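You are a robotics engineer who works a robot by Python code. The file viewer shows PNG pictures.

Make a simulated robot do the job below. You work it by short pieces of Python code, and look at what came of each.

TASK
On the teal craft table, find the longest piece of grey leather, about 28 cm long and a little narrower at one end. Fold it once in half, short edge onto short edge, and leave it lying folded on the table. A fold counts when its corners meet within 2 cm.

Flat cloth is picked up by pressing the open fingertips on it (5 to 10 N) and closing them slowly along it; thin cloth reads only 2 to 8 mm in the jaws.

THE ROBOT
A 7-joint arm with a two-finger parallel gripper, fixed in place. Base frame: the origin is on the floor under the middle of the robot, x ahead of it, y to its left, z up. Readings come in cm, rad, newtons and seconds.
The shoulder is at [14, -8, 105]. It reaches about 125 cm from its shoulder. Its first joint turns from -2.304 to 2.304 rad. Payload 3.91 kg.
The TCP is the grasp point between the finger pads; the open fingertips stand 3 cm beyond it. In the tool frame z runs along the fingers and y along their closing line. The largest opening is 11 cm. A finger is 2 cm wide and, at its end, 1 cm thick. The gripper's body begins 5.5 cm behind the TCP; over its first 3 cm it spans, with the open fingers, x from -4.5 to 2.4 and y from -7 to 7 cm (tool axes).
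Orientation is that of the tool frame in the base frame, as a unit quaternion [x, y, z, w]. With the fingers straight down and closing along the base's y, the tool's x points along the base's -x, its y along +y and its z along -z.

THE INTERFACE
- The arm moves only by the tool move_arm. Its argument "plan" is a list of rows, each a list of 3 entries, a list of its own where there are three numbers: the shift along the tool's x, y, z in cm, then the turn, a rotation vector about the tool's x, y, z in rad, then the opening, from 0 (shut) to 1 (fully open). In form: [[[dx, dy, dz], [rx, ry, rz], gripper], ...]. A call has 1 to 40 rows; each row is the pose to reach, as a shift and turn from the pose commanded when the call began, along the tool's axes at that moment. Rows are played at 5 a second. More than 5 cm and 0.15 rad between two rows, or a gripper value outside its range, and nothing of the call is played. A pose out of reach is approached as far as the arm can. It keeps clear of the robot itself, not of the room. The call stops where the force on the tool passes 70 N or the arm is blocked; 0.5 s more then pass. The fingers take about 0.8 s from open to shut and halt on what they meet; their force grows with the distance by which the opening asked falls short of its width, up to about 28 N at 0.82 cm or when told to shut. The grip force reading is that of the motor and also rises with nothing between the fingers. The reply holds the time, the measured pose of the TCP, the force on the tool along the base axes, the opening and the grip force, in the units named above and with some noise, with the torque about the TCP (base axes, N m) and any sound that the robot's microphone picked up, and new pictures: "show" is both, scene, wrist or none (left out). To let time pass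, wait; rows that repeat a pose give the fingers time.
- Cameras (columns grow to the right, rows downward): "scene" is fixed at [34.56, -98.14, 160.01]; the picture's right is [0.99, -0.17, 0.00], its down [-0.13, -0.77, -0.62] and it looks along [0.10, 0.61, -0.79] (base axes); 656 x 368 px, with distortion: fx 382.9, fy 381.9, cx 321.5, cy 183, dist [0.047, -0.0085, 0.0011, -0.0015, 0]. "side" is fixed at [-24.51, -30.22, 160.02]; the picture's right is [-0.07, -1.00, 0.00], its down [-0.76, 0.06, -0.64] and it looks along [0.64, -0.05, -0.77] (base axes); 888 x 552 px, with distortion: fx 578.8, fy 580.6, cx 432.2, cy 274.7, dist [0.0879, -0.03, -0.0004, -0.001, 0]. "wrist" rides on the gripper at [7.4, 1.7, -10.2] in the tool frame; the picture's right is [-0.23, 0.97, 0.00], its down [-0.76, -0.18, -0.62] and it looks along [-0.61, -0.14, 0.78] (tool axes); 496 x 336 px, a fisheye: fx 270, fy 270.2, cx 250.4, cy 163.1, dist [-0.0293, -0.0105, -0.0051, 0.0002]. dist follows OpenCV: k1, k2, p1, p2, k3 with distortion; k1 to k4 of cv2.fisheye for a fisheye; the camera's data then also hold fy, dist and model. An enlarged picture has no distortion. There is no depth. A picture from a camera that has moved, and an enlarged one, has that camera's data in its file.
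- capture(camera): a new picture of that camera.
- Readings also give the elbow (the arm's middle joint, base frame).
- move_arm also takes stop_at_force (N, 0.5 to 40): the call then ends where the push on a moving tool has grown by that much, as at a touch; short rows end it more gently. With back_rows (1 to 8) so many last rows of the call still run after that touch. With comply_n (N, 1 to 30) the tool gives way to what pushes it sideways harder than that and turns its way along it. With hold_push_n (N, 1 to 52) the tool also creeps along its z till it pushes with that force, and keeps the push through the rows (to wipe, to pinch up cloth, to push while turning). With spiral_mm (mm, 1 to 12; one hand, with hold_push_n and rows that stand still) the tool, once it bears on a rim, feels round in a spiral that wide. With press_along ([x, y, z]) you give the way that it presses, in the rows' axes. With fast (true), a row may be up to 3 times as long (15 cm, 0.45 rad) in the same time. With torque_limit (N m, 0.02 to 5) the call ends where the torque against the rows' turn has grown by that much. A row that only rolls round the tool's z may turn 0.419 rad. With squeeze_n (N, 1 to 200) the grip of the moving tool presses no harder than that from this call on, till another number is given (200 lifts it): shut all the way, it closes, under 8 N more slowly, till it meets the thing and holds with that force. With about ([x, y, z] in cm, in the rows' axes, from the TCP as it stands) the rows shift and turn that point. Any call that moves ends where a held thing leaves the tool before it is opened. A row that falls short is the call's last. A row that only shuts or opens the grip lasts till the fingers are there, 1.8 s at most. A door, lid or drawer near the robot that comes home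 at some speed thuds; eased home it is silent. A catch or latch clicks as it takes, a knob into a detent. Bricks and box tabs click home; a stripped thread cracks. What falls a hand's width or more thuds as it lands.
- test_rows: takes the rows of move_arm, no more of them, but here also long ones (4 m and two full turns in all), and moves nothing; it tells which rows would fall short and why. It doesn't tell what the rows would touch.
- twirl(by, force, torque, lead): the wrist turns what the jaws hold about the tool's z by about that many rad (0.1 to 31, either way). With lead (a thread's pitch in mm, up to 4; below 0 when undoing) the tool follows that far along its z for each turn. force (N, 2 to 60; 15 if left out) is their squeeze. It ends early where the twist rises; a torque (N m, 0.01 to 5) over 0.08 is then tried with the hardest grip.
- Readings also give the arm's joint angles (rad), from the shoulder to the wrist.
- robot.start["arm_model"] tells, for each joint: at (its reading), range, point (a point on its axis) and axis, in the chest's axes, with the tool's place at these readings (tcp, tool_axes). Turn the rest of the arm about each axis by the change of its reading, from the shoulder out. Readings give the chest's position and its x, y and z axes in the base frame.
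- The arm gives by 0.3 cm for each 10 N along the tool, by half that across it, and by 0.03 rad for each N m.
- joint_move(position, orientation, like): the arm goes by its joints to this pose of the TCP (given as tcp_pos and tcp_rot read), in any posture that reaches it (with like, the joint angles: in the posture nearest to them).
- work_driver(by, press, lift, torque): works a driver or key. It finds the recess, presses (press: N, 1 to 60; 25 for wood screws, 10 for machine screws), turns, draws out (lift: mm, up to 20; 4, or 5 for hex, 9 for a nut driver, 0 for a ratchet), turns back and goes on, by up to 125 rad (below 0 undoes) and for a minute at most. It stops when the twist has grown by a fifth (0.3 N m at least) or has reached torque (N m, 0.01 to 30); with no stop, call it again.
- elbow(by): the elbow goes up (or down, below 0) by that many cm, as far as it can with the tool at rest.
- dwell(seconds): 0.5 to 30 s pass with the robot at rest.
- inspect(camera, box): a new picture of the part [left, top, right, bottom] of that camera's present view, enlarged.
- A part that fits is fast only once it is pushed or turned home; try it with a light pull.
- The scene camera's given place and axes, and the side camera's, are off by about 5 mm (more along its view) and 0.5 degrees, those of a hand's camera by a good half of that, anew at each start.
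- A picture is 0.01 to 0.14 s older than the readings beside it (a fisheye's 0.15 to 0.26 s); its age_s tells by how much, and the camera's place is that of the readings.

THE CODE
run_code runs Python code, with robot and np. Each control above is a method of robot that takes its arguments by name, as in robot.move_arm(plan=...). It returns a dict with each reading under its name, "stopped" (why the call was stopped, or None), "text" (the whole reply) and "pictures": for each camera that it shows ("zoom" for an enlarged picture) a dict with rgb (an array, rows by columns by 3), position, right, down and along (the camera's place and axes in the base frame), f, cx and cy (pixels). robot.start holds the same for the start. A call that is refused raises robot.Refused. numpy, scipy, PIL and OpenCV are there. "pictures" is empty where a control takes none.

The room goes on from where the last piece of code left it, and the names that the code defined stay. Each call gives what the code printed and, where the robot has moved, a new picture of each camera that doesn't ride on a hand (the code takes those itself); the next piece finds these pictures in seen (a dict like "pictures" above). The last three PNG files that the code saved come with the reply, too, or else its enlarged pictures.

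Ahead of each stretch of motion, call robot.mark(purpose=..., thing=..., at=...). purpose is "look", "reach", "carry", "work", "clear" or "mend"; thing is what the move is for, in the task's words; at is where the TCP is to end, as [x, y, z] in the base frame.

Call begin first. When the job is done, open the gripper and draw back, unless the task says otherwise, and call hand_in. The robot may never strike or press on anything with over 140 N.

Request:
begin()

```text
The code runs in /workdir/runs/start0.
time_s: 0.0
tcp_pos: [71.83, 0.7, 97.35]
tcp_rot: [-0.001, 1.0, 0.0, 0.0]
contact_force: [-0.3, 0.2, -0.3]
ft_torque: [0.02, 0.0, 0.01]
gripper_width: 10.98
gripper_force: 0.0
joint angles: [-0.096, 0.37, 0.063, 2.089, -0.037, 0.682, 0.183]
elbow: [37.63, -5.42, 153.91]
chest position: [13.98, 0.01, 104.92]
chest axes: [[1.0, 0.0, -0.0001], [0.0, 1.0, 0.0], [0.0001, 0.0, 1.0]]
at 0 s; pictures: scene, side
```

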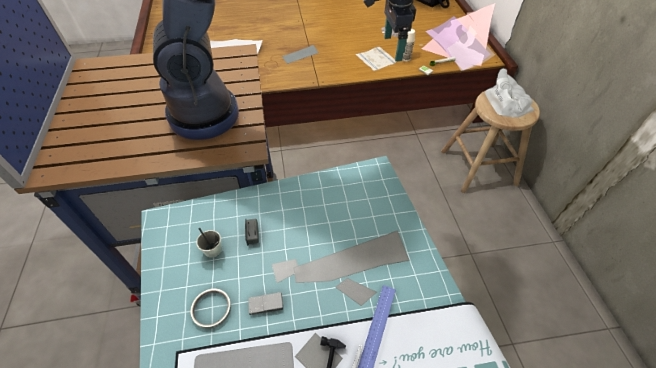

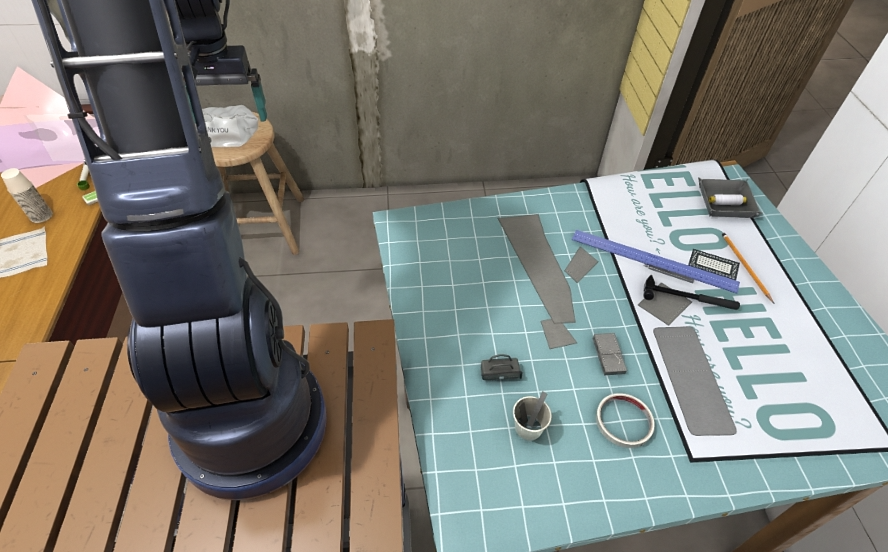

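```python
from PIL import Image
import cv2
print(robot.start.keys())
print(robot.start['arm_model'])
for k,v in robot.start['pictures'].items():
    print(k,{a:b for a,b in v.items() if a!='rgb'})
a=robot.inspect(camera='side',box=[460,195,640,365])
b=robot.inspect(camera='scene',box=[255,210,435,320])
za=a['pictures']['zoom'];zb=b['pictures']['zoom']
for z in (za,zb): print({a:b for a,b in z.items() if a!='rgb'}, z['rgb'].shape)
Image.fromarray(za['rgb']).save('za.png');Image.fromarray(zb['rgb']).save('zb.png')
```

```text
dict_keys(['stopped', 'text', 'time_s', 'tcp_pos', 'tcp_rot', 'contact_force', 'ft_torque', 'gripper_width', 'gripper_force', 'joint angles', 'elbow', 'chest position', 'chest axes', 'pictures', 'arm_model'])
{'at': [-0.09617, 0.37036, 0.06248, 2.09003, -0.0363, 0.68225, 0.18256], 'range': [[-2.25147, 2.25147], [-1.46608, 2.05949], [-2.56563, 2.56563], [0.03491, 2.56563], [-2.86234, 2.86234], [-2.00713, 2.00713], [-3.00197, 3.00197]], 'point': [[-0.01, -8.0, -16.98], [-0.01, -8.0, 0.02], [5.84, -7.43, 15.14], [23.57, -5.44, 48.83], [36.9, -3.15, 39.24], [57.96, 0.73, 12.89], [57.96, 0.73, 5.89]], 'axis': [[0.0001, 0.0, -1.0], [-0.096, 0.9954, 0.0], [0.3602, 0.0348, 0.9322], [-0.1537, 0.9879, 0.0225], [0.6202, 0.1142, -0.7761], [-0.1815, 0.9834, -0.0003], [0.0002, -0.0003, -1.0]], 'slides': [False, False, False, False, False, False, False], 'tcp': [57.96, 0.72, -7.61], 'tool_axes': [[-1.0, 0.0001, -0.0002], [0.0001, 1.0, -0.0003], [0.0002, -0.0003, -1.0]]}
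scene {'position': array([ 34.56, -98.14, 160.01]), 'right': array([ 0.9859, -0.1676,  0.    ]), 'down': array([-0.1316, -0.7744, -0.6189]), 'along': array([ 0.1037,  0.6101, -0.7855]), 'f': 382.9, 'cx': 321.5, 'cy': 183.0, 'fy': 381.9, 'dist': array([ 0.047 , -0.0085,  0.0011, -0.0015,  0.    ]), 'model': 'radial', 'age_s': 0.095}
wrist {'position': array([ 64.55,   2.47, 107.64]), 'right': array([ 2.269e-01,  9.739e-01, -1.000e-04]), 'down': array([ 0.762 , -0.1774,  0.6228]), 'along': array([ 0.6066, -0.1414, -0.7824]), 'f': 270.0, 'cx': 250.4, 'cy': 163.1, 'fy': 270.2, 'dist': array([-0.0293, -0.0105, -0.0051,  0.0002]), 'model': 'fisheye', 'age_s': 0.22}
side {'position': array([-24.51, -30.22, 160.02]), 'right': array([-0.0742, -0.9972,  0.    ]), 'down': array([-0.7629,  0.0568, -0.644 ]), 'along': array([ 0.6423, -0.0478, -0.765 ]), 'f': 578.8, 'cx': 432.2, 'cy': 274.7, 'fy': 580.6, 'dist': array([ 0.0879, -0.03  , -0.0004, -0.001 ,  0.    ]), 'model': 'radial', 'age_s': 0.091}
{'position': array([-24.51, -30.22, 160.02]), 'right': array([-0.0742, -0.9972,  0.    ]), 'down': array([-0.7629,  0.0568, -0.644 ]), 'along': array([ 0.6423, -0.0478, -0.765 ]), 'f': 1881.0, 'cx': 64.3, 'cy': 257.5, 'age_s': 0.091} (549, 888, 3)
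{'position': array([ 34.56, -98.14, 160.01]), 'right': array([ 0.9859, -0.1676,  0.    ]), 'down': array([-0.1316, -0.7744, -0.6189]), 'along': array([ 0.1037,  0.6101, -0.7855]), 'f': 1305.3, 'cx': 248.2, 'cy': -92.1, 'age_s': 0.095} (373, 656, 3)
at 0 s; pictures: za.png, zb.png
```

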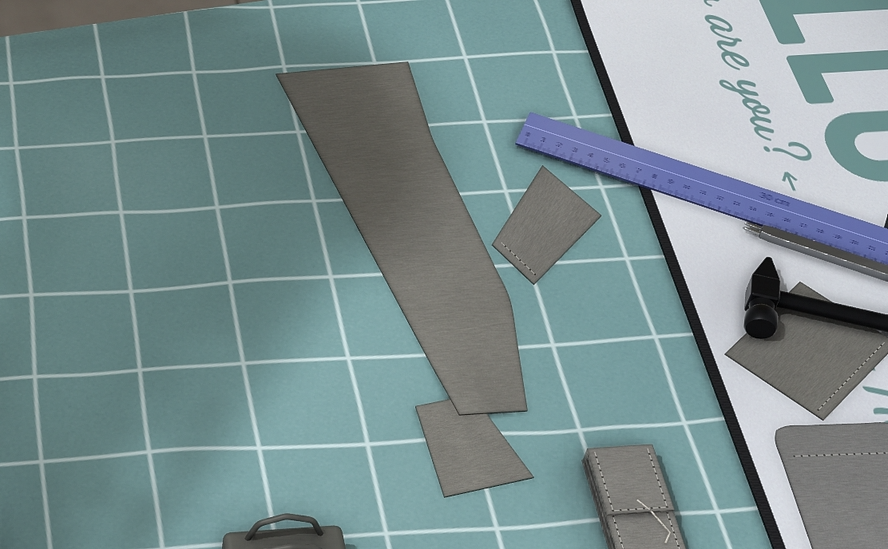

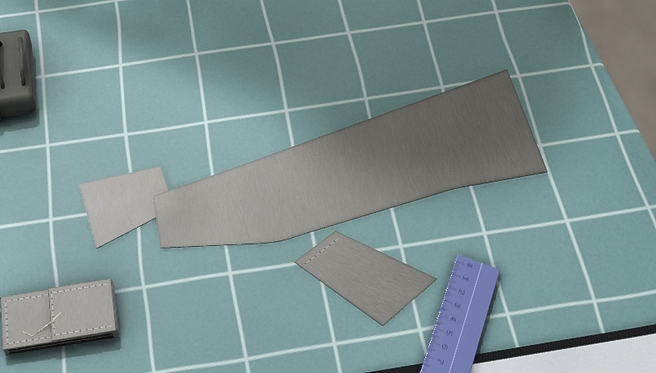

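```python
def ray(c,u,v):
    if 'dist' in c and c.get('model')=='radial':
        K=np.array([[c['f'],0,c['cx']],[0,c['fy'],c['cy']],[0,0,1]])
        x,y=cv2.undistortPoints(np.array([[[u,v]]],float),K,np.array(c['dist']))[0,0]
    elif c.get('model')=='fisheye':
        K=np.array([[c['f'],0,c['cx']],[0,c['fy'],c['cy']],[0,0,1]])
        x,y=cv2.fisheye.undistortPoints(np.array([[[u,v]]],float),K,np.array(c['dist']))[0,0]
    else:
        x=(u-c['cx'])/c['f'];y=(v-c['cy'])/c.get('fy',c['f'])
    d=np.array(c['along'])+x*np.array(c['right'])+y*np.array(c['down'])
    return np.array(c['position'],float),d/np.linalg.norm(d)
def tri(*rs):
    A=np.zeros((3,3));b=np.zeros(3)
    for o,d in rs:
        M=np.eye(3)-np.outer(d,d);A+=M;b+=M@o
    p=np.linalg.solve(A,b)
    return p,[np.linalg.norm(np.cross(p-o,d)) for o,d in rs]
def onz(c,u,v,z):
    o,d=ray(c,u,v);return o+d*(z-o[2])/d[2]
pairs={'wideL':((276,74),(508,70)),'wideR':((409,62),(546,172)),'narL':((459,415),(154,196)),'narR':((527,410),(161,247)),
's1':((416,407),(162,167)),'s2':((445,496),(80,184)),'s3':((533,478),(97,248)),
't1':((543,166),(436,279)),'t2':((601,215),(384,325)),'t3':((535,284),(296,263)),'t4':((492,245),(337,231))}
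for k,(p,q) in pairs.items():
    print(k,*[np.round(x,2) for x in tri(ray(za,*p),ray(zb,*q))])
a=robot.inspect(camera='side',box=[515,290,615,360]);zc=a['pictures']['zoom']
b=robot.inspect(camera='side',box=[600,290,800,450]);zd=b['pictures']['zoom']
Image.fromarray(zc['rgb']).save('zc.png');Image.fromarray(zd['rgb']).save('zd.png');Image.fromarray(robot.start['pictures']['wrist']['rgb']).save('w.png')
```

```text
wideL [ 62.64 -50.4   73.94] [0.27 0.27]
wideR [ 62.83 -59.2   74.18] [0.24 0.24]
narL [ 34.66 -56.45  74.34] [0.31 0.31]
narR [ 34.69 -60.32  74.35] [0.28 0.28]
s1 [ 35.51 -54.22  74.18] [0.32 0.32]
s2 [ 29.54 -54.6   74.24] [0.33 0.33]
s3 [ 30.29 -59.61  74.25] [0.3 0.3]
t1 [ 52.94 -65.69  74.26] [0.23 0.23]
t2 [ 48.69 -68.22  74.27] [0.25 0.25]
t3 [ 43.71 -62.96  74.2 ] [0.27 0.27]
t4 [ 46.98 -61.12  74.12] [0.29 0.29]
at 0 s; pictures: zc.png, zd.png, w.png
```

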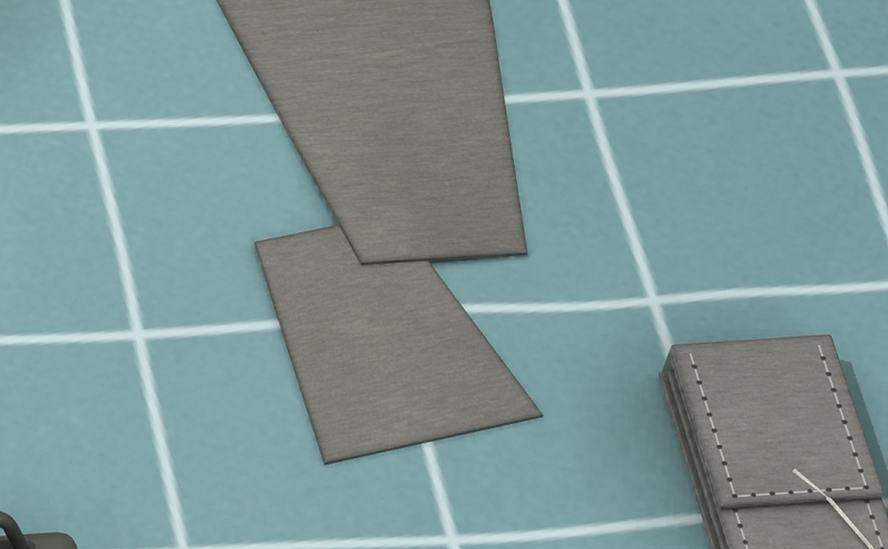

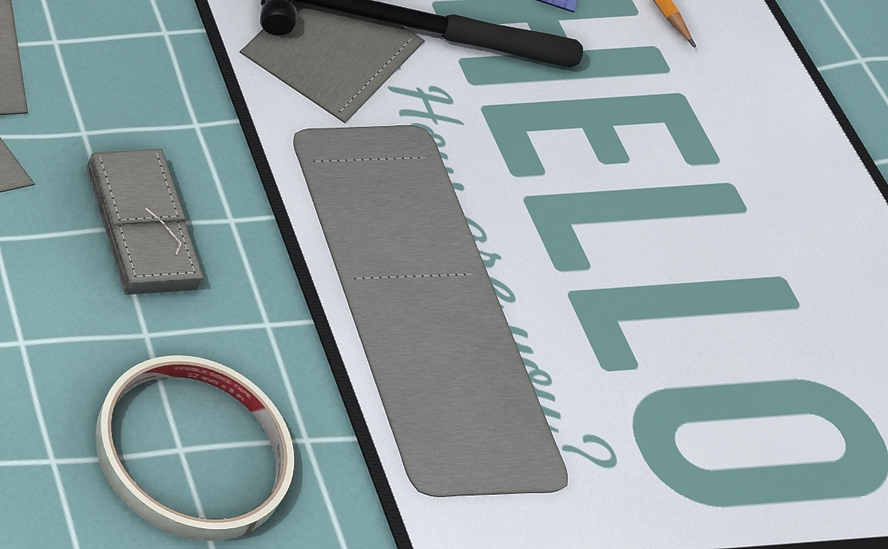

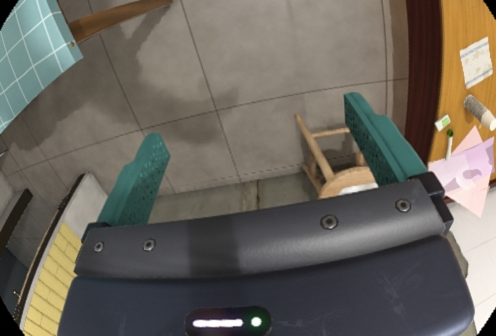

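```python
for p in [(294,128),(428,124),(420,497),(572,490)]:
    print(np.round(onz(zd,*p,74.5),1))
def proj(c,P):
    P=np.asarray(P,float);d=P-np.array(c['position'])
    X=np.stack([d@np.array(c['right']),d@np.array(c['down']),d@np.array(c['along'])],-1)
    sh=X.shape[:-1];X=X.reshape(-1,1,3)
    K=np.array([[c['f'],0,c['cx']],[0,c.get('fy',c['f']),c['cy']],[0,0,1]])
    if c.get('model')=='fisheye':
        uv=cv2.fisheye.projectPoints(X,np.zeros(3),np.zeros(3),K,np.array(c['dist']))[0]
    else:
        x=X[:,0,0]/X[:,0,2];y=X[:,0,1]/X[:,0,2]
        if 'dist' in c:
            k1,k2,p1,p2,k3=c['dist'];r2=x*x+y*y;f=1+k1*r2+k2*r2**2+k3*r2**3
            x,y=x*f+2*p1*x*y+p2*(r2+2*x*x),y*f+p1*(r2+2*y*y)+2*p2*x*y
        uv=np.stack([K[0,0]*x+K[0,2],K[1,1]*y+K[1,2]],-1)
    return uv.reshape(*sh,2)
def top(c,z=74.2,x0=24,x1=70,y0=-72,y1=-42,s=20,grid=True):
    xs=np.arange(x0,x1,1/s);ys=np.arange(y1,y0,-1/s)
    X,Y=np.meshgrid(xs,ys);uv=proj(c,np.stack([X,Y,np.full_like(X,z)],-1)).astype(np.float32)
    im=cv2.remap(np.ascontiguousarray(c['rgb']),uv[...,0],uv[...,1],cv2.INTER_CUBIC)
    if grid:
        for x in range(int(np.ceil(x0/5))*5,int(x1),5):
            u=int((x-x0)*s);cv2.line(im,(u,0),(u,12),(255,0,0),1);cv2.putText(im,str(x),(u+2,22),0,0.4,(255,0,0))
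        for y in range(int(np.ceil(y0/5))*5,int(y1),5):
            v=int((y1-y)*s);cv2.line(im,(0,v),(12,v),(255,0,0),1);cv2.putText(im,str(y),(14,v+4),0,0.4,(255,0,0))
    return im
Image.fromarray(top(za)).save('ta.png');Image.fromarray(top(zb)).save('tb.png')
sd=robot.capture(camera='side')['pictures']['side']
Image.fromarray(top(sd,x0=-10,x1=90,y0=-130,y1=-20,s=8)).save('tc.png')
```

```text
[ 32.3 -73.9  74.5]
[ 32.  -80.8  74.5]
[ 12.1 -73.1  74.5]
[ 11.9 -80.1  74.5]
at 0 s; pictures: ta.png, tb.png, tc.png
```

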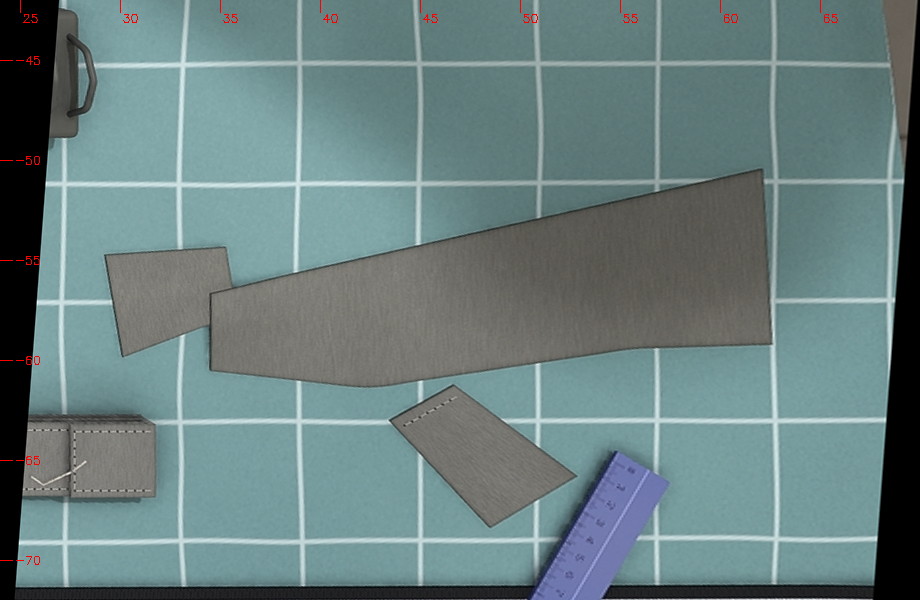

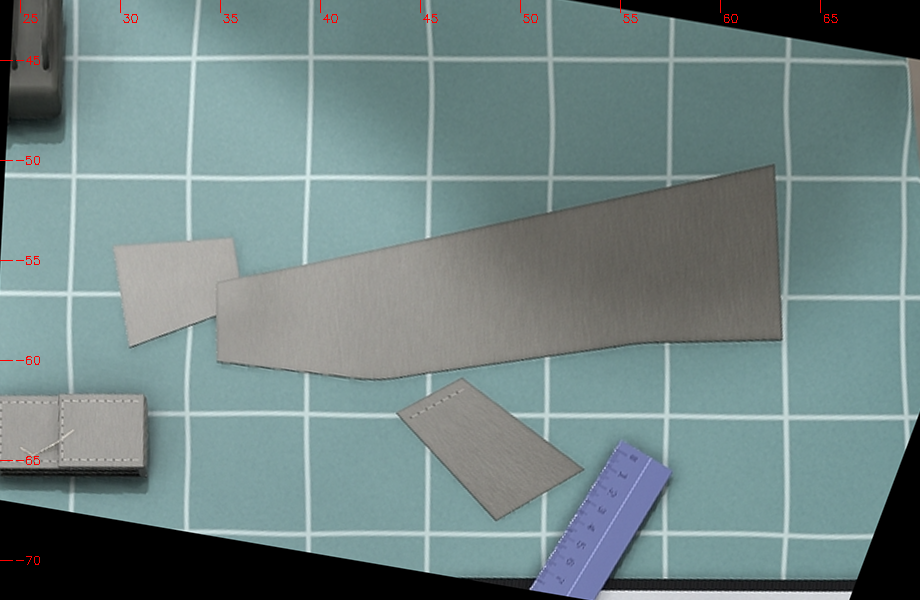

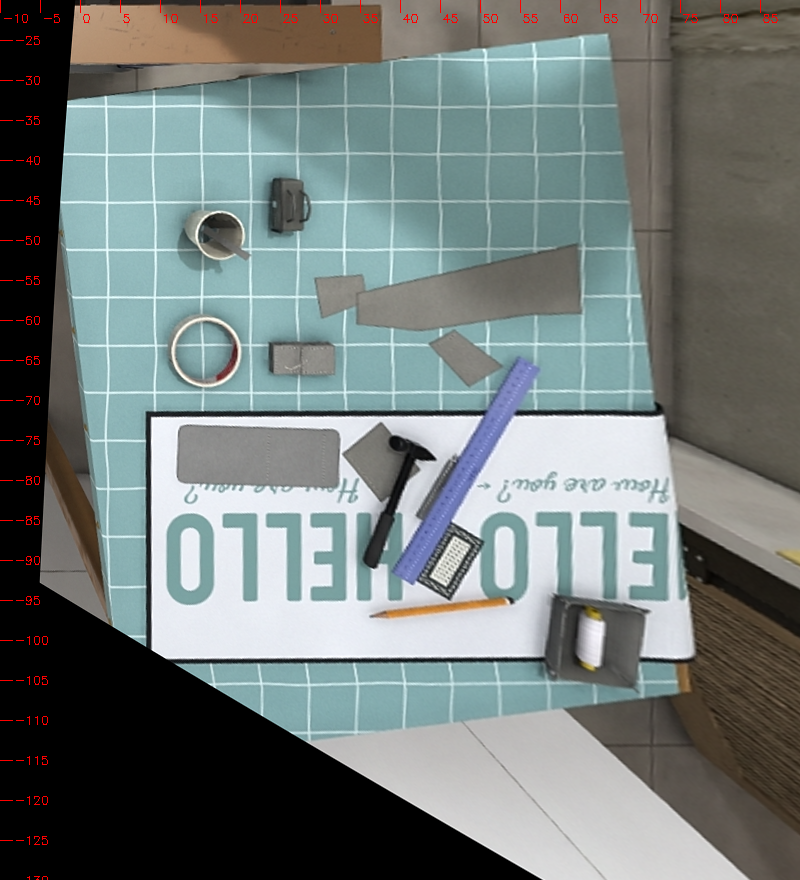

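```python
from scipy.spatial.transform import Rotation as R, Slerp
z1=robot.inspect(camera='scene',box=[285,240,365,295])['pictures']['zoom']
z2=robot.inspect(camera='side',box=[490,205,600,280])['pictures']['zoom']
z3=robot.inspect(camera='side',box=[510,260,610,330])['pictures']['zoom']
Image.fromarray(z1['rgb']).resize((1312,2*z1['rgb'].shape[0]),Image.LANCZOS).save('z1.png')
Image.fromarray(top(z3,x0=32,x1=50,y0=-64,y1=-51,s=60)).save('z3.png')
Image.fromarray(top(z2,x0=47,x1=65,y0=-62,y1=-49,s=60)).save('z2.png')
def Rtool(yaw,tilt=0):
    # tool y along the strip (yaw), tilt>0: body leans to the wide end
    u=np.array([np.cos(yaw),np.sin(yaw),0]);n=np.array([-np.sin(yaw),np.cos(yaw),0]);k=np.array([0,0,1.])
    z=-np.cos(tilt)*k-np.sin(tilt)*u;x=n;y=np.cross(z,x)
    return R.from_matrix(np.stack([x,y,z],1))
yaw=np.radians(7.3)
print(Rtool(yaw).as_matrix())
cmdP=np.array(robot.start['tcp_pos'],float);cmdR=R.from_quat(robot.start['tcp_rot'])
def rows(poses):
    return [[list(map(float,cmdR.inv().apply(np.array(p)-cmdP))),list(map(float,(cmdR.inv()*r).as_rotvec())),float(g)] for p,r,g in poses]
print(robot.test_rows(plan=rows([([38,-58,84],Rtool(yaw),.4),([38,-58,77.2],Rtool(yaw),.4),([48,-57,88],Rtool(yaw,.2),0),([60,-55,79],Rtool(yaw,.8),0),([68,-54,88],Rtool(yaw,.8),0)]))['text'])
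```

```text
[[-0.12706461  0.99189444 -0.        ]
 [ 0.99189444  0.12706461  0.        ]
 [ 0.         -0.         -1.        ]]
every row is in reach
at 0 s; pictures: scene, side, z1.png, z3.png, z2.png
```

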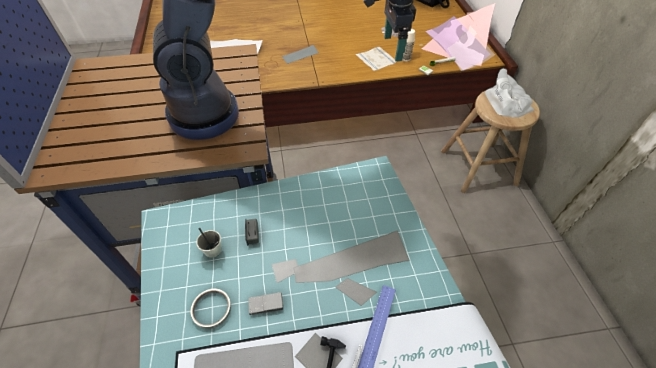

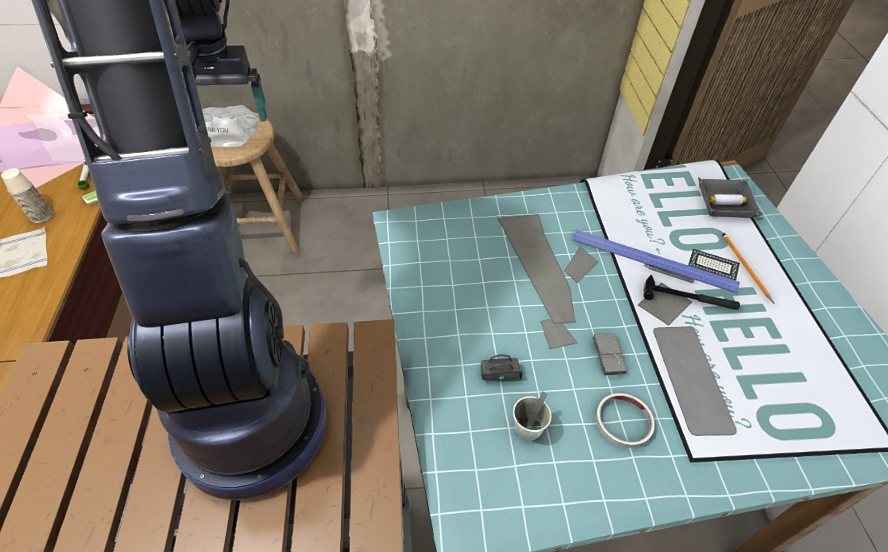

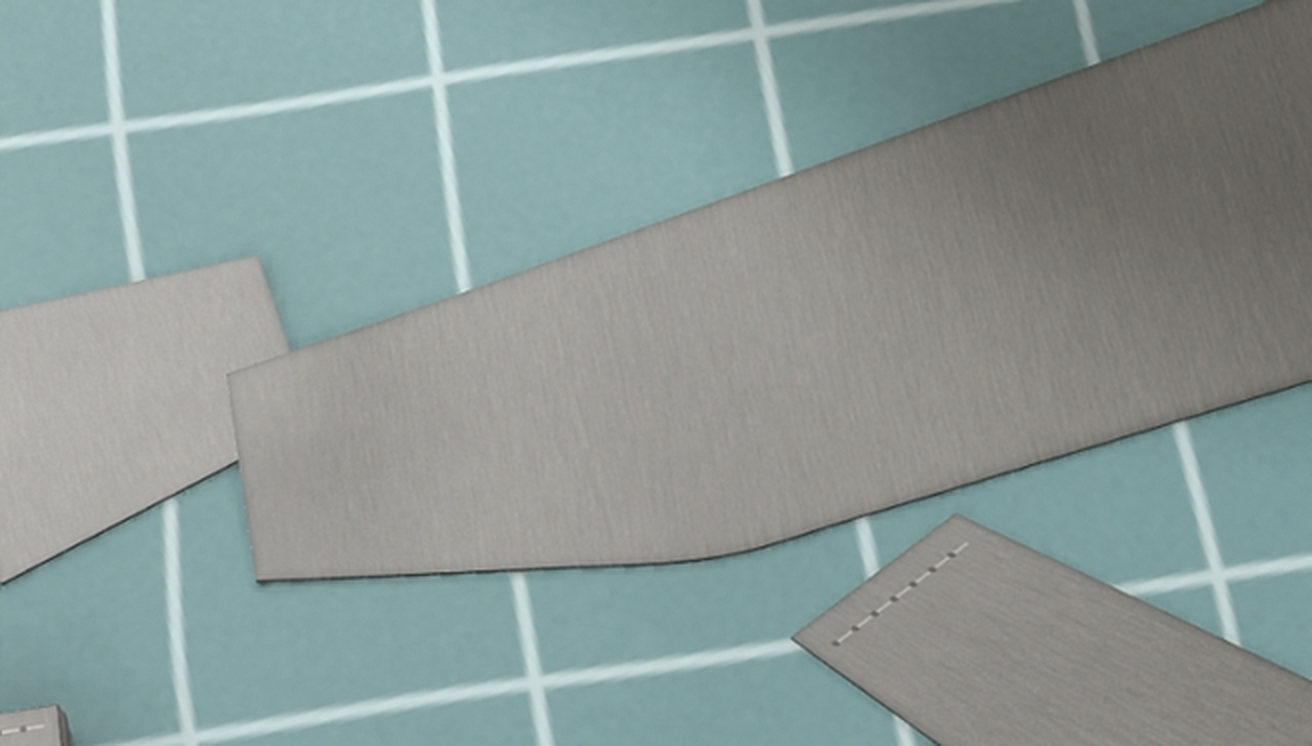

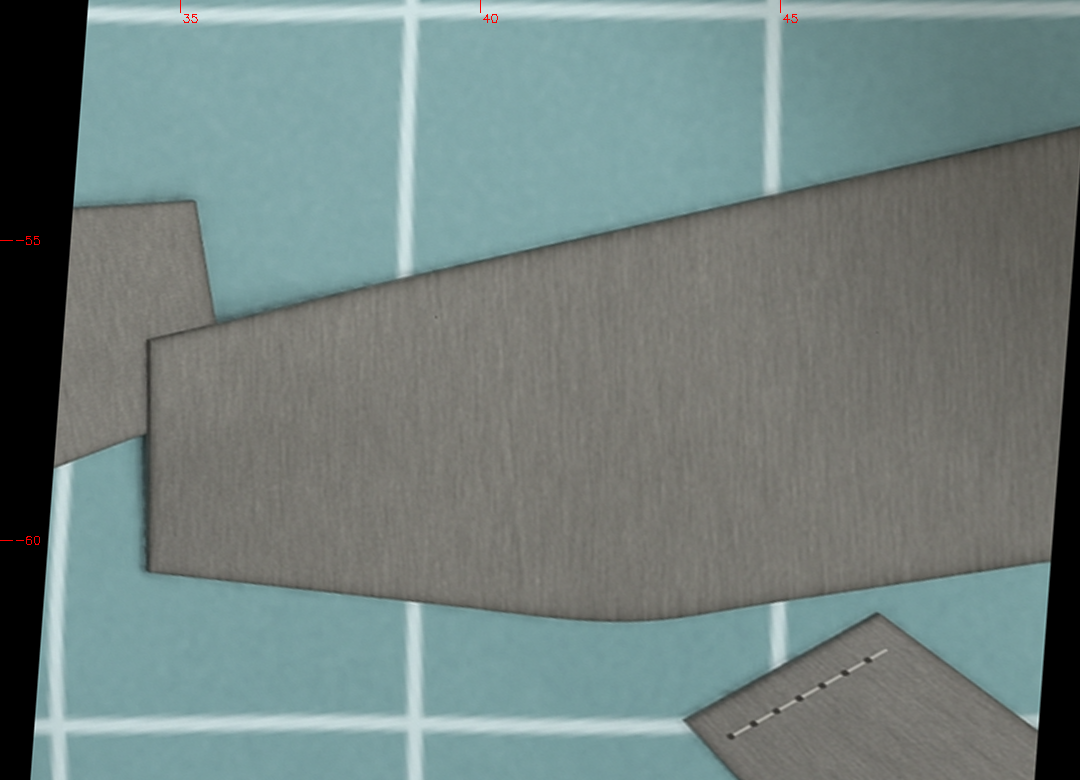

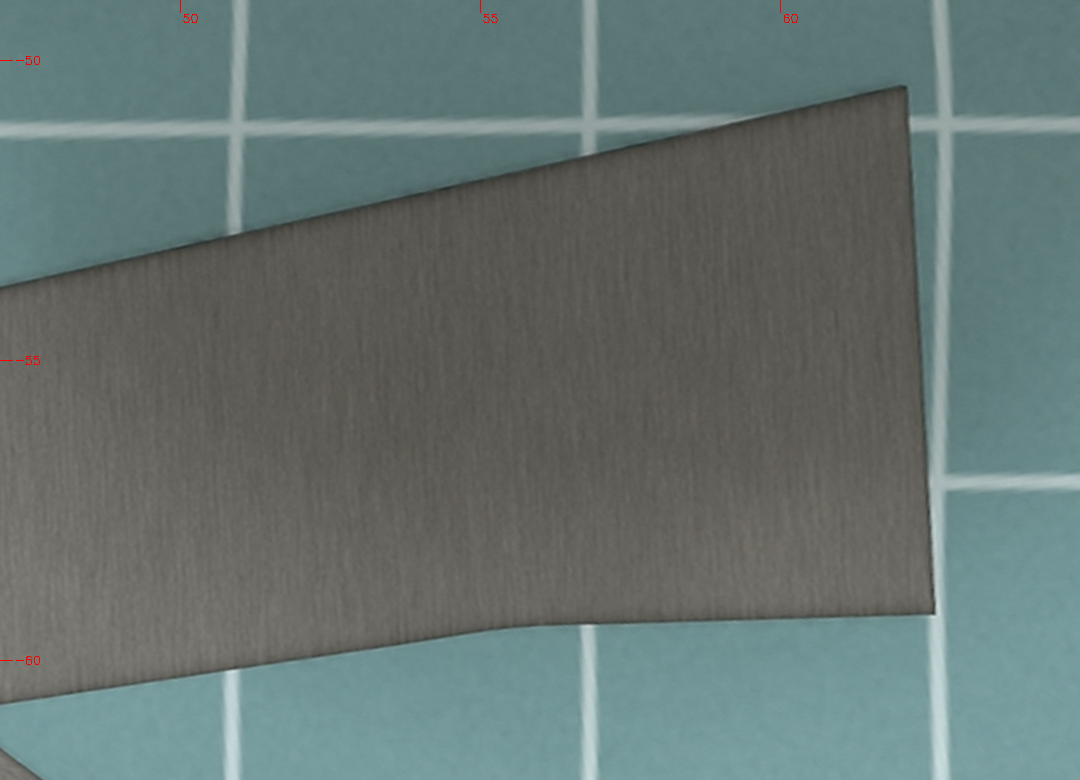

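```python
def go(poses,**kw):
    global cmdP,cmdR,last
    r=robot.move_arm(plan=rows(poses),**kw);last=r
    if r['stopped'] or 'hold_push_n' in kw:
        cmdP=np.array(r['tcp_pos'],float);cmdR=R.from_quat(r['tcp_rot'])
    else:
        cmdP=np.array(poses[-1][0],float);cmdR=poses[-1][1]
    print(r['text']);return r
ss=lambda t:t*t*(3-2*t)
tgt=np.array([38.05,-58.15,81.0])
robot.mark(purpose='reach',thing='narrow end of the longest grey leather piece',at=[38.05,-58.15,77.2])
sl=Slerp([0,1],R.concatenate([cmdR,Rtool(yaw)]))
p0=cmdP.copy();pc=tgt+np.array([2,3.5,10]);N=26;P=[]
for i in range(1,N+1):
    t=i/N;s=ss(t)
    ts=np.linspace(0,1,400)[:,None];B=(1-ts)**2*p0+2*ts*(1-ts)*pc+ts**2*tgt
    L=np.r_[0,np.cumsum(np.linalg.norm(np.diff(B,axis=0),axis=1))]
    p=np.array([np.interp(s*L[-1],L,B[:,k]) for k in range(3)])
    P.append((p,sl(s),1+(4.0/11-1)*s))
r=go(P)
w1=robot.capture(camera='wrist')['pictures']['wrist']
Image.fromarray(w1['rgb']).resize((992,672),Image.LANCZOS).save('w.png')
Image.fromarray(top(w1)).save('tw.png')
```

```text
time_s: 5.7
tcp_pos: [38.09, -58.08, 80.97]
tcp_rot: [0.66, 0.751, -0.001, 0.0]
contact_force: [0.3, 0.4, 0.0]
ft_torque: [-0.03, 0.02, 0.04]
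gripper_width: 4.0
gripper_force: 0.0
joint angles: [0.899, 0.621, -0.26, 2.19, 0.419, 0.375, -0.063]
elbow: [34.87, -36.18, 146.31]
joints allow a turn about the tool's z of: [3.84, -4.363]
chest position: [13.98, 0.0, 104.92]
chest axes: [[1.0, 0.0, -0.0001], [0.0, 1.0, 0.0001], [0.0001, -0.0001, 1.0]]
at 6 s; pictures: scene, side, w.png, tw.png
```

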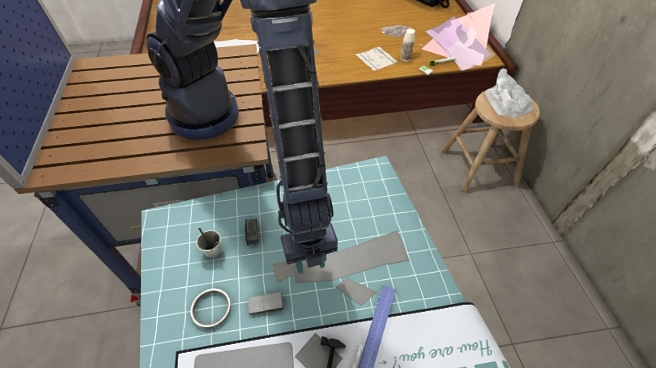

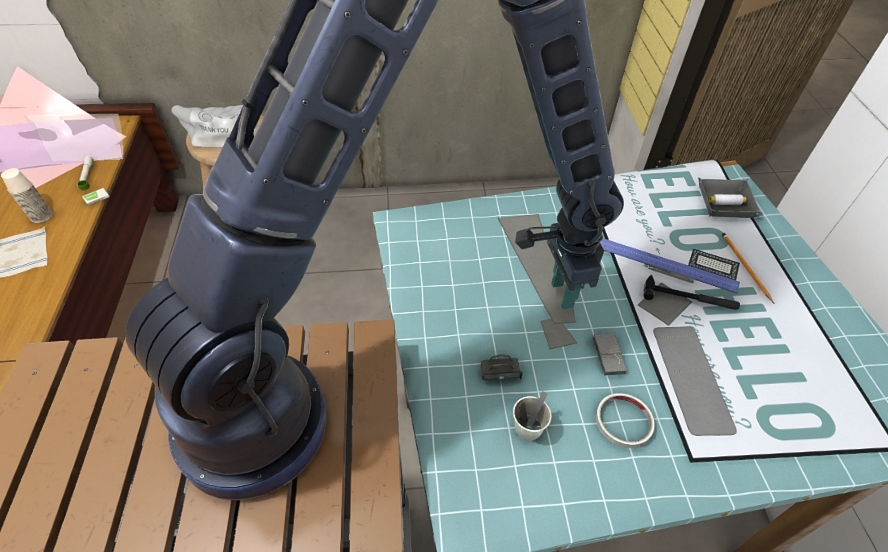

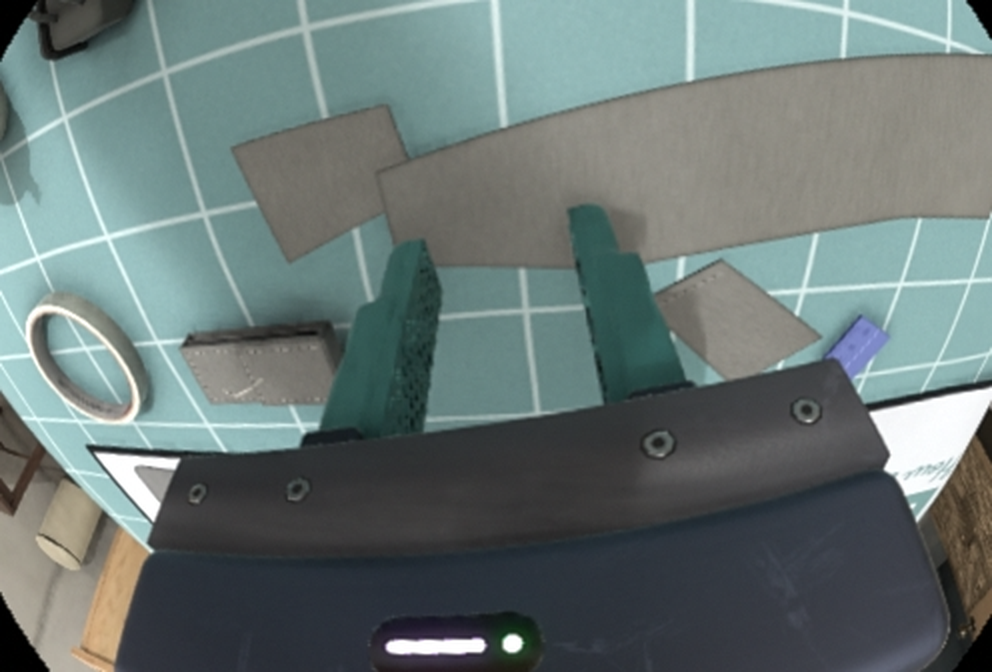

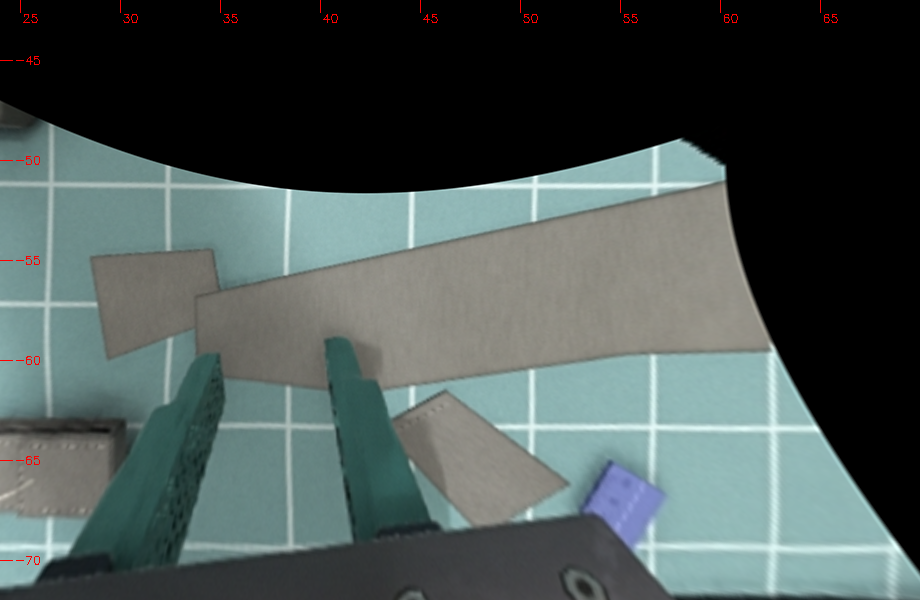

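```python
def tips(r):
    p=np.array(r['tcp_pos']);q=R.from_quat(r['tcp_rot']);w=r['gripper_width']/2
    return np.array([p+q.apply([x,sy*(w+dy),3]) for sy in(-1,1) for x in(-1,1) for dy in(0,1)])
def zoomat(cam,P,hw,hh):
    c=robot.capture(camera=cam)['pictures'][cam];u,v=proj(c,np.array([P]))[0]
    return robot.inspect(camera=cam,box=[int(u-hw),int(v-hh),int(u+hw),int(v+hh)])['pictures']['zoom']
def draw(c,P,name,k=1):
    im=cv2.resize(np.ascontiguousarray(c['rgb']),None,fx=k,fy=k,interpolation=cv2.INTER_CUBIC)
    if P is not None:
        for u,v in proj(c,np.array(P)): cv2.circle(im,(int(round((u+.5)*k-.5)),int(round((v+.5)*k-.5))),2,(255,0,0),-1)
    Image.fromarray(im).save(name)
T=tips(last)
c1=zoomat('side',T.mean(0),70,45);c2=zoomat('scene',T.mean(0),55,31);c3=zoomat('wrist',T.mean(0),100,68)
draw(c1,T,'a.png');draw(c2,T,'b.png',1.5);draw(c3,T,'c.png',2)
```

```text
at 6 s; pictures: a.png, b.png, c.png
```

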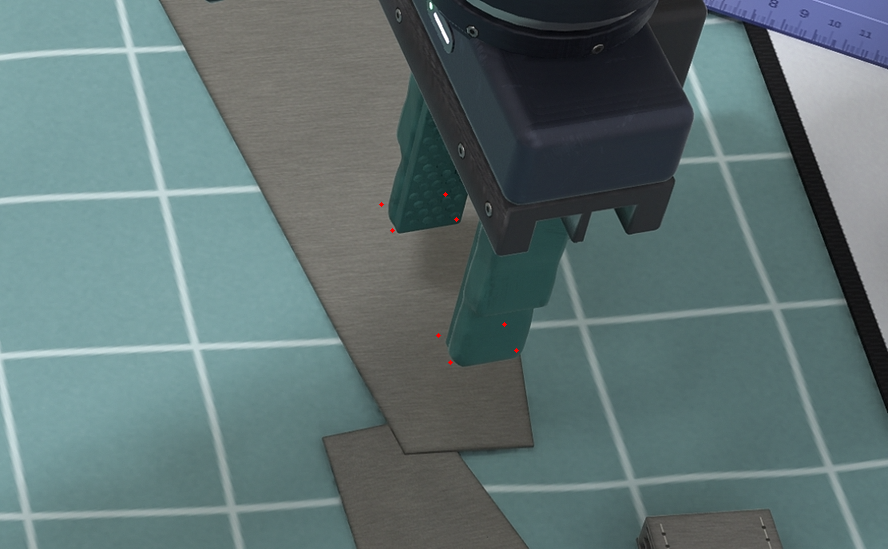

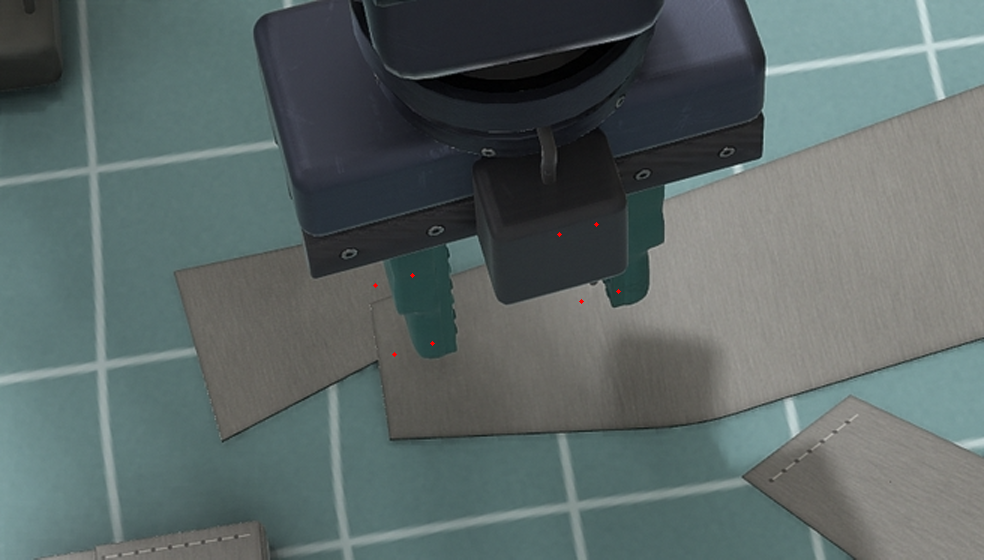

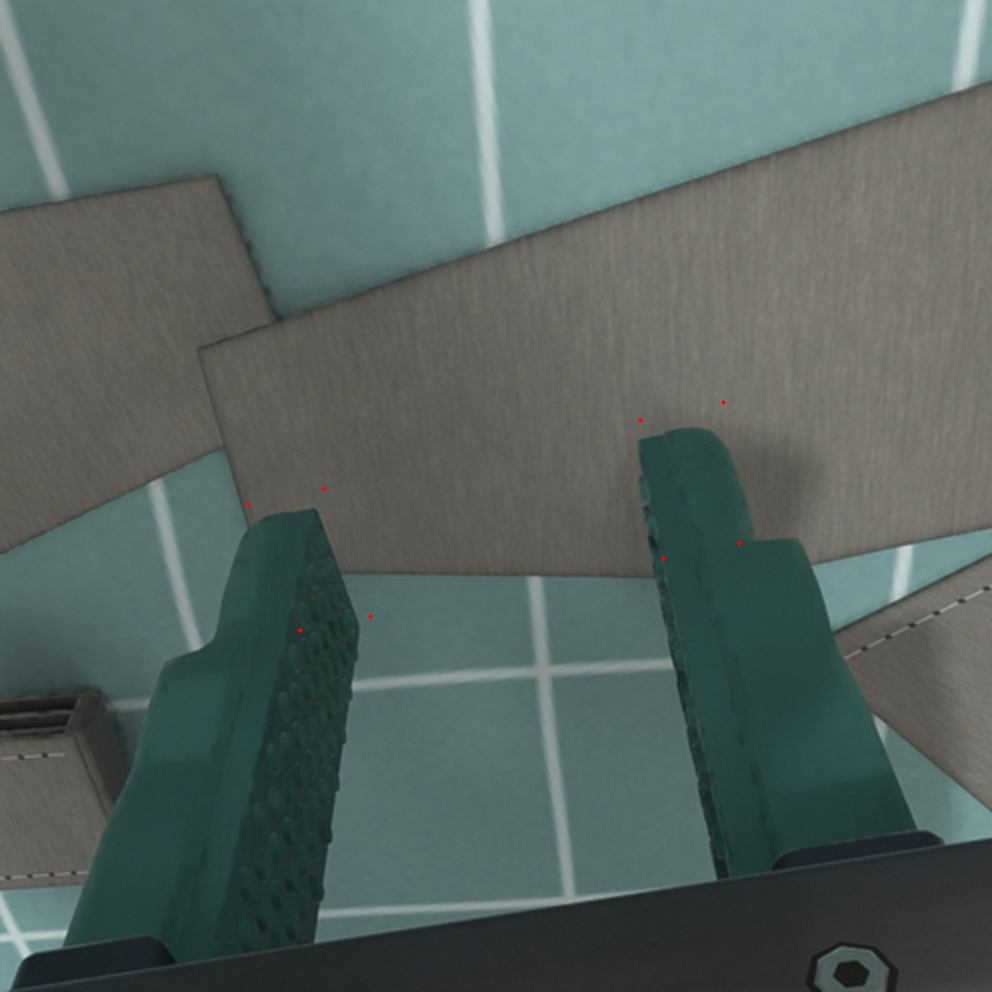

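```python
g0=4.0/11
P=[([37.85,-58.0,80.0],Rtool(yaw),g0),([37.65,-57.9,79.0],Rtool(yaw),g0)]+[([37.65,-57.9,z],Rtool(yaw),g0) for z in [78.5,78.2,77.95,77.7,77.5,77.3,77.1,76.9,76.7,76.5]]
r=go(P,stop_at_force=4)
T=tips(last)
c1=zoomat('side',T.mean(0),70,45);c2=zoomat('scene',T.mean(0),55,31);c3=zoomat('wrist',T.mean(0),130,88)
draw(c1,None,'a.png');draw(c2,None,'b.png',1.5);draw(c3,None,'c.png',2)
```

```text
time_s: 7.9
tcp_pos: [37.73, -57.73, 78.19]
tcp_rot: [0.66, 0.751, -0.002, -0.001]
contact_force: [0.6, -0.2, 0.3]
ft_torque: [0.0, 0.02, 0.01]
gripper_width: 4.0
gripper_force: 0.0
joint angles: [0.934, 0.667, -0.222, 2.196, 0.44, 0.321, -0.087]
elbow: [34.97, -38.33, 144.85]
joints allow a turn about the tool's z of: [3.84, -4.363]
chest position: [13.97, 0.0, 104.92]
chest axes: [[1.0, 0.0, 0.0], [0.0, 1.0, 0.0001], [0.0, -0.0001, 1.0]]
stopped in row 7: the force on the tool changed by as much as was asked; the commanded pose now lies on the row's line, as far along as the tool got
at 8 s; pictures: scene, side, a.png, b.png, c.png
```

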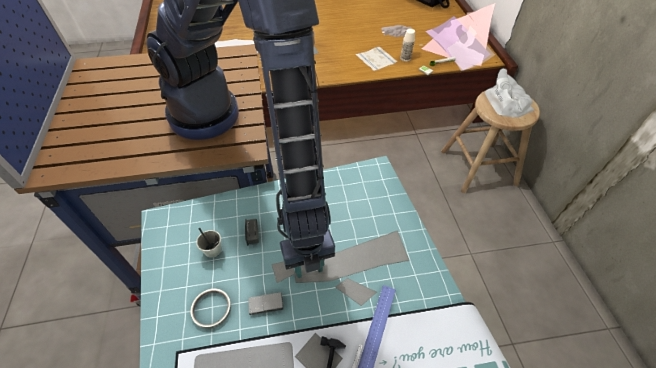

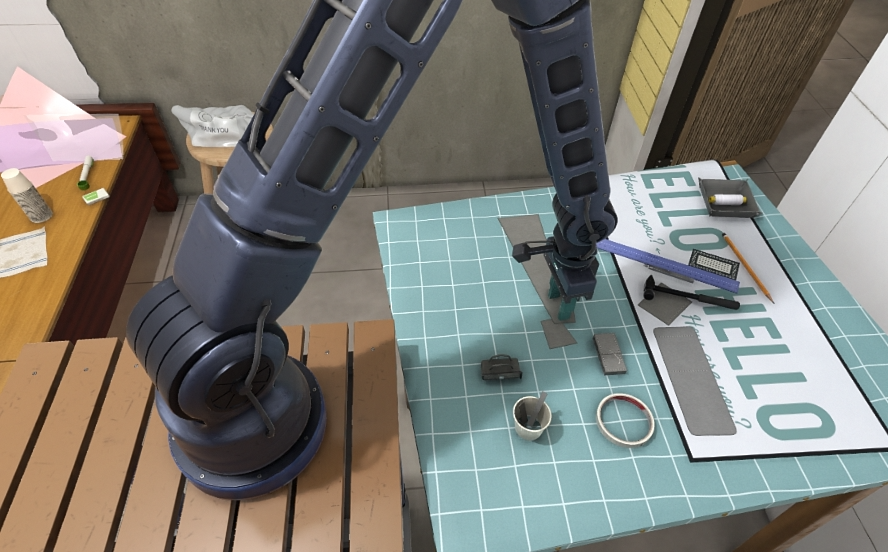

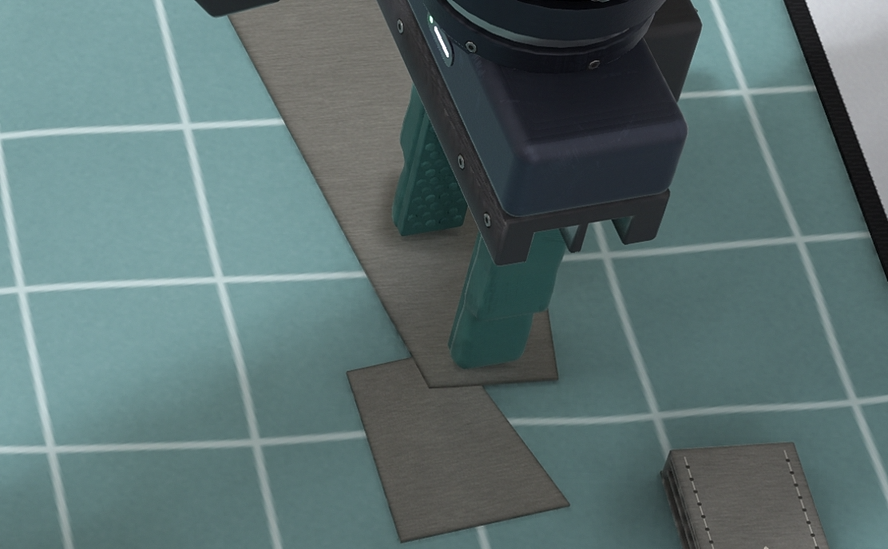

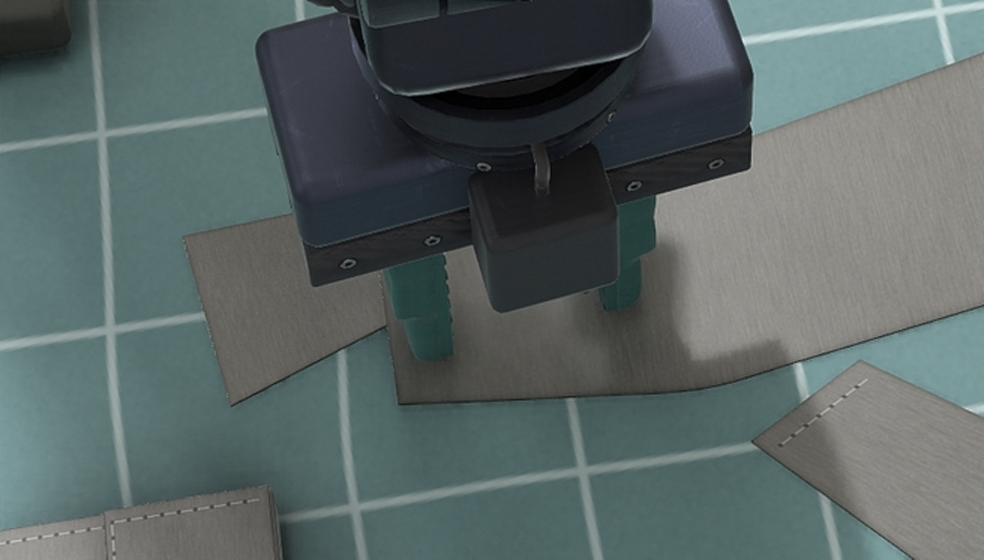

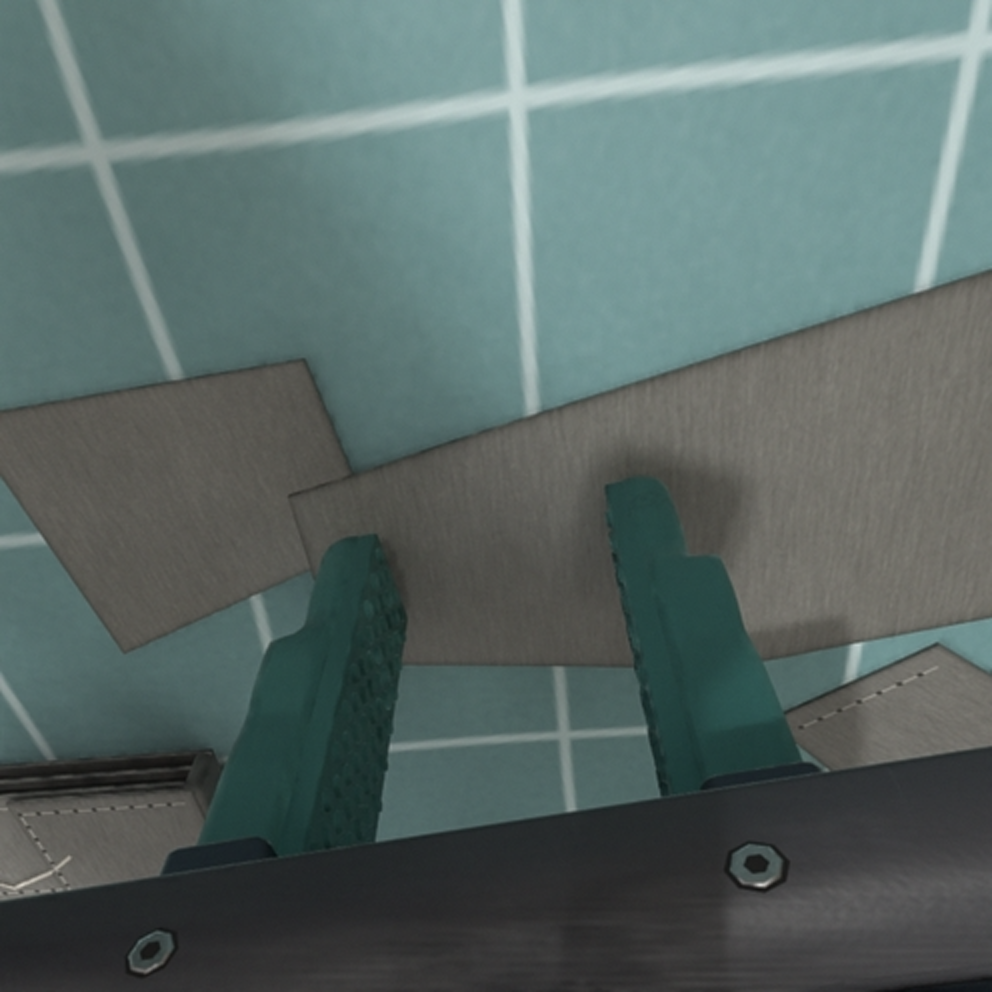

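```python
w2=c3
r=robot.move_arm(plan=[[[0,0,0],[0,0,0],g0]]*3,hold_push_n=8);last=r;print(r['text'])
F=np.array(r['contact_force']);M=np.array(r['ft_torque'])
# centre of pressure at the fingertip plane (3 cm below TCP)
print('cop x,y',(-M[1]-0.03*F[0])/F[2]*100,(M[0]-0.03*F[1])/F[2]*100)
```

```text
time_s: 8.7
tcp_pos: [37.55, -57.89, 78.12]
tcp_rot: [0.661, 0.751, 0.001, -0.002]
contact_force: [1.1, 0.3, 6.3]
mean force: [0.32, 0.79, 4.44]
ft_torque: [0.05, 0.18, -0.01]
gripper_width: 4.0
gripper_force: 0.1
joint angles: [0.932, 0.668, -0.225, 2.192, 0.438, 0.325, -0.086]
elbow: [35.36, -38.45, 144.69]
joints allow a turn about the tool's z of: [3.84, -4.363]
chest position: [13.97, 0.01, 104.92]
chest axes: [[1.0, 0.0, 0.0], [0.0, 1.0, 0.0], [0.0, 0.0, 1.0]]
cop x,y -3.380952380952381 0.6507936507936508
at 9 s; pictures: scene, side
```

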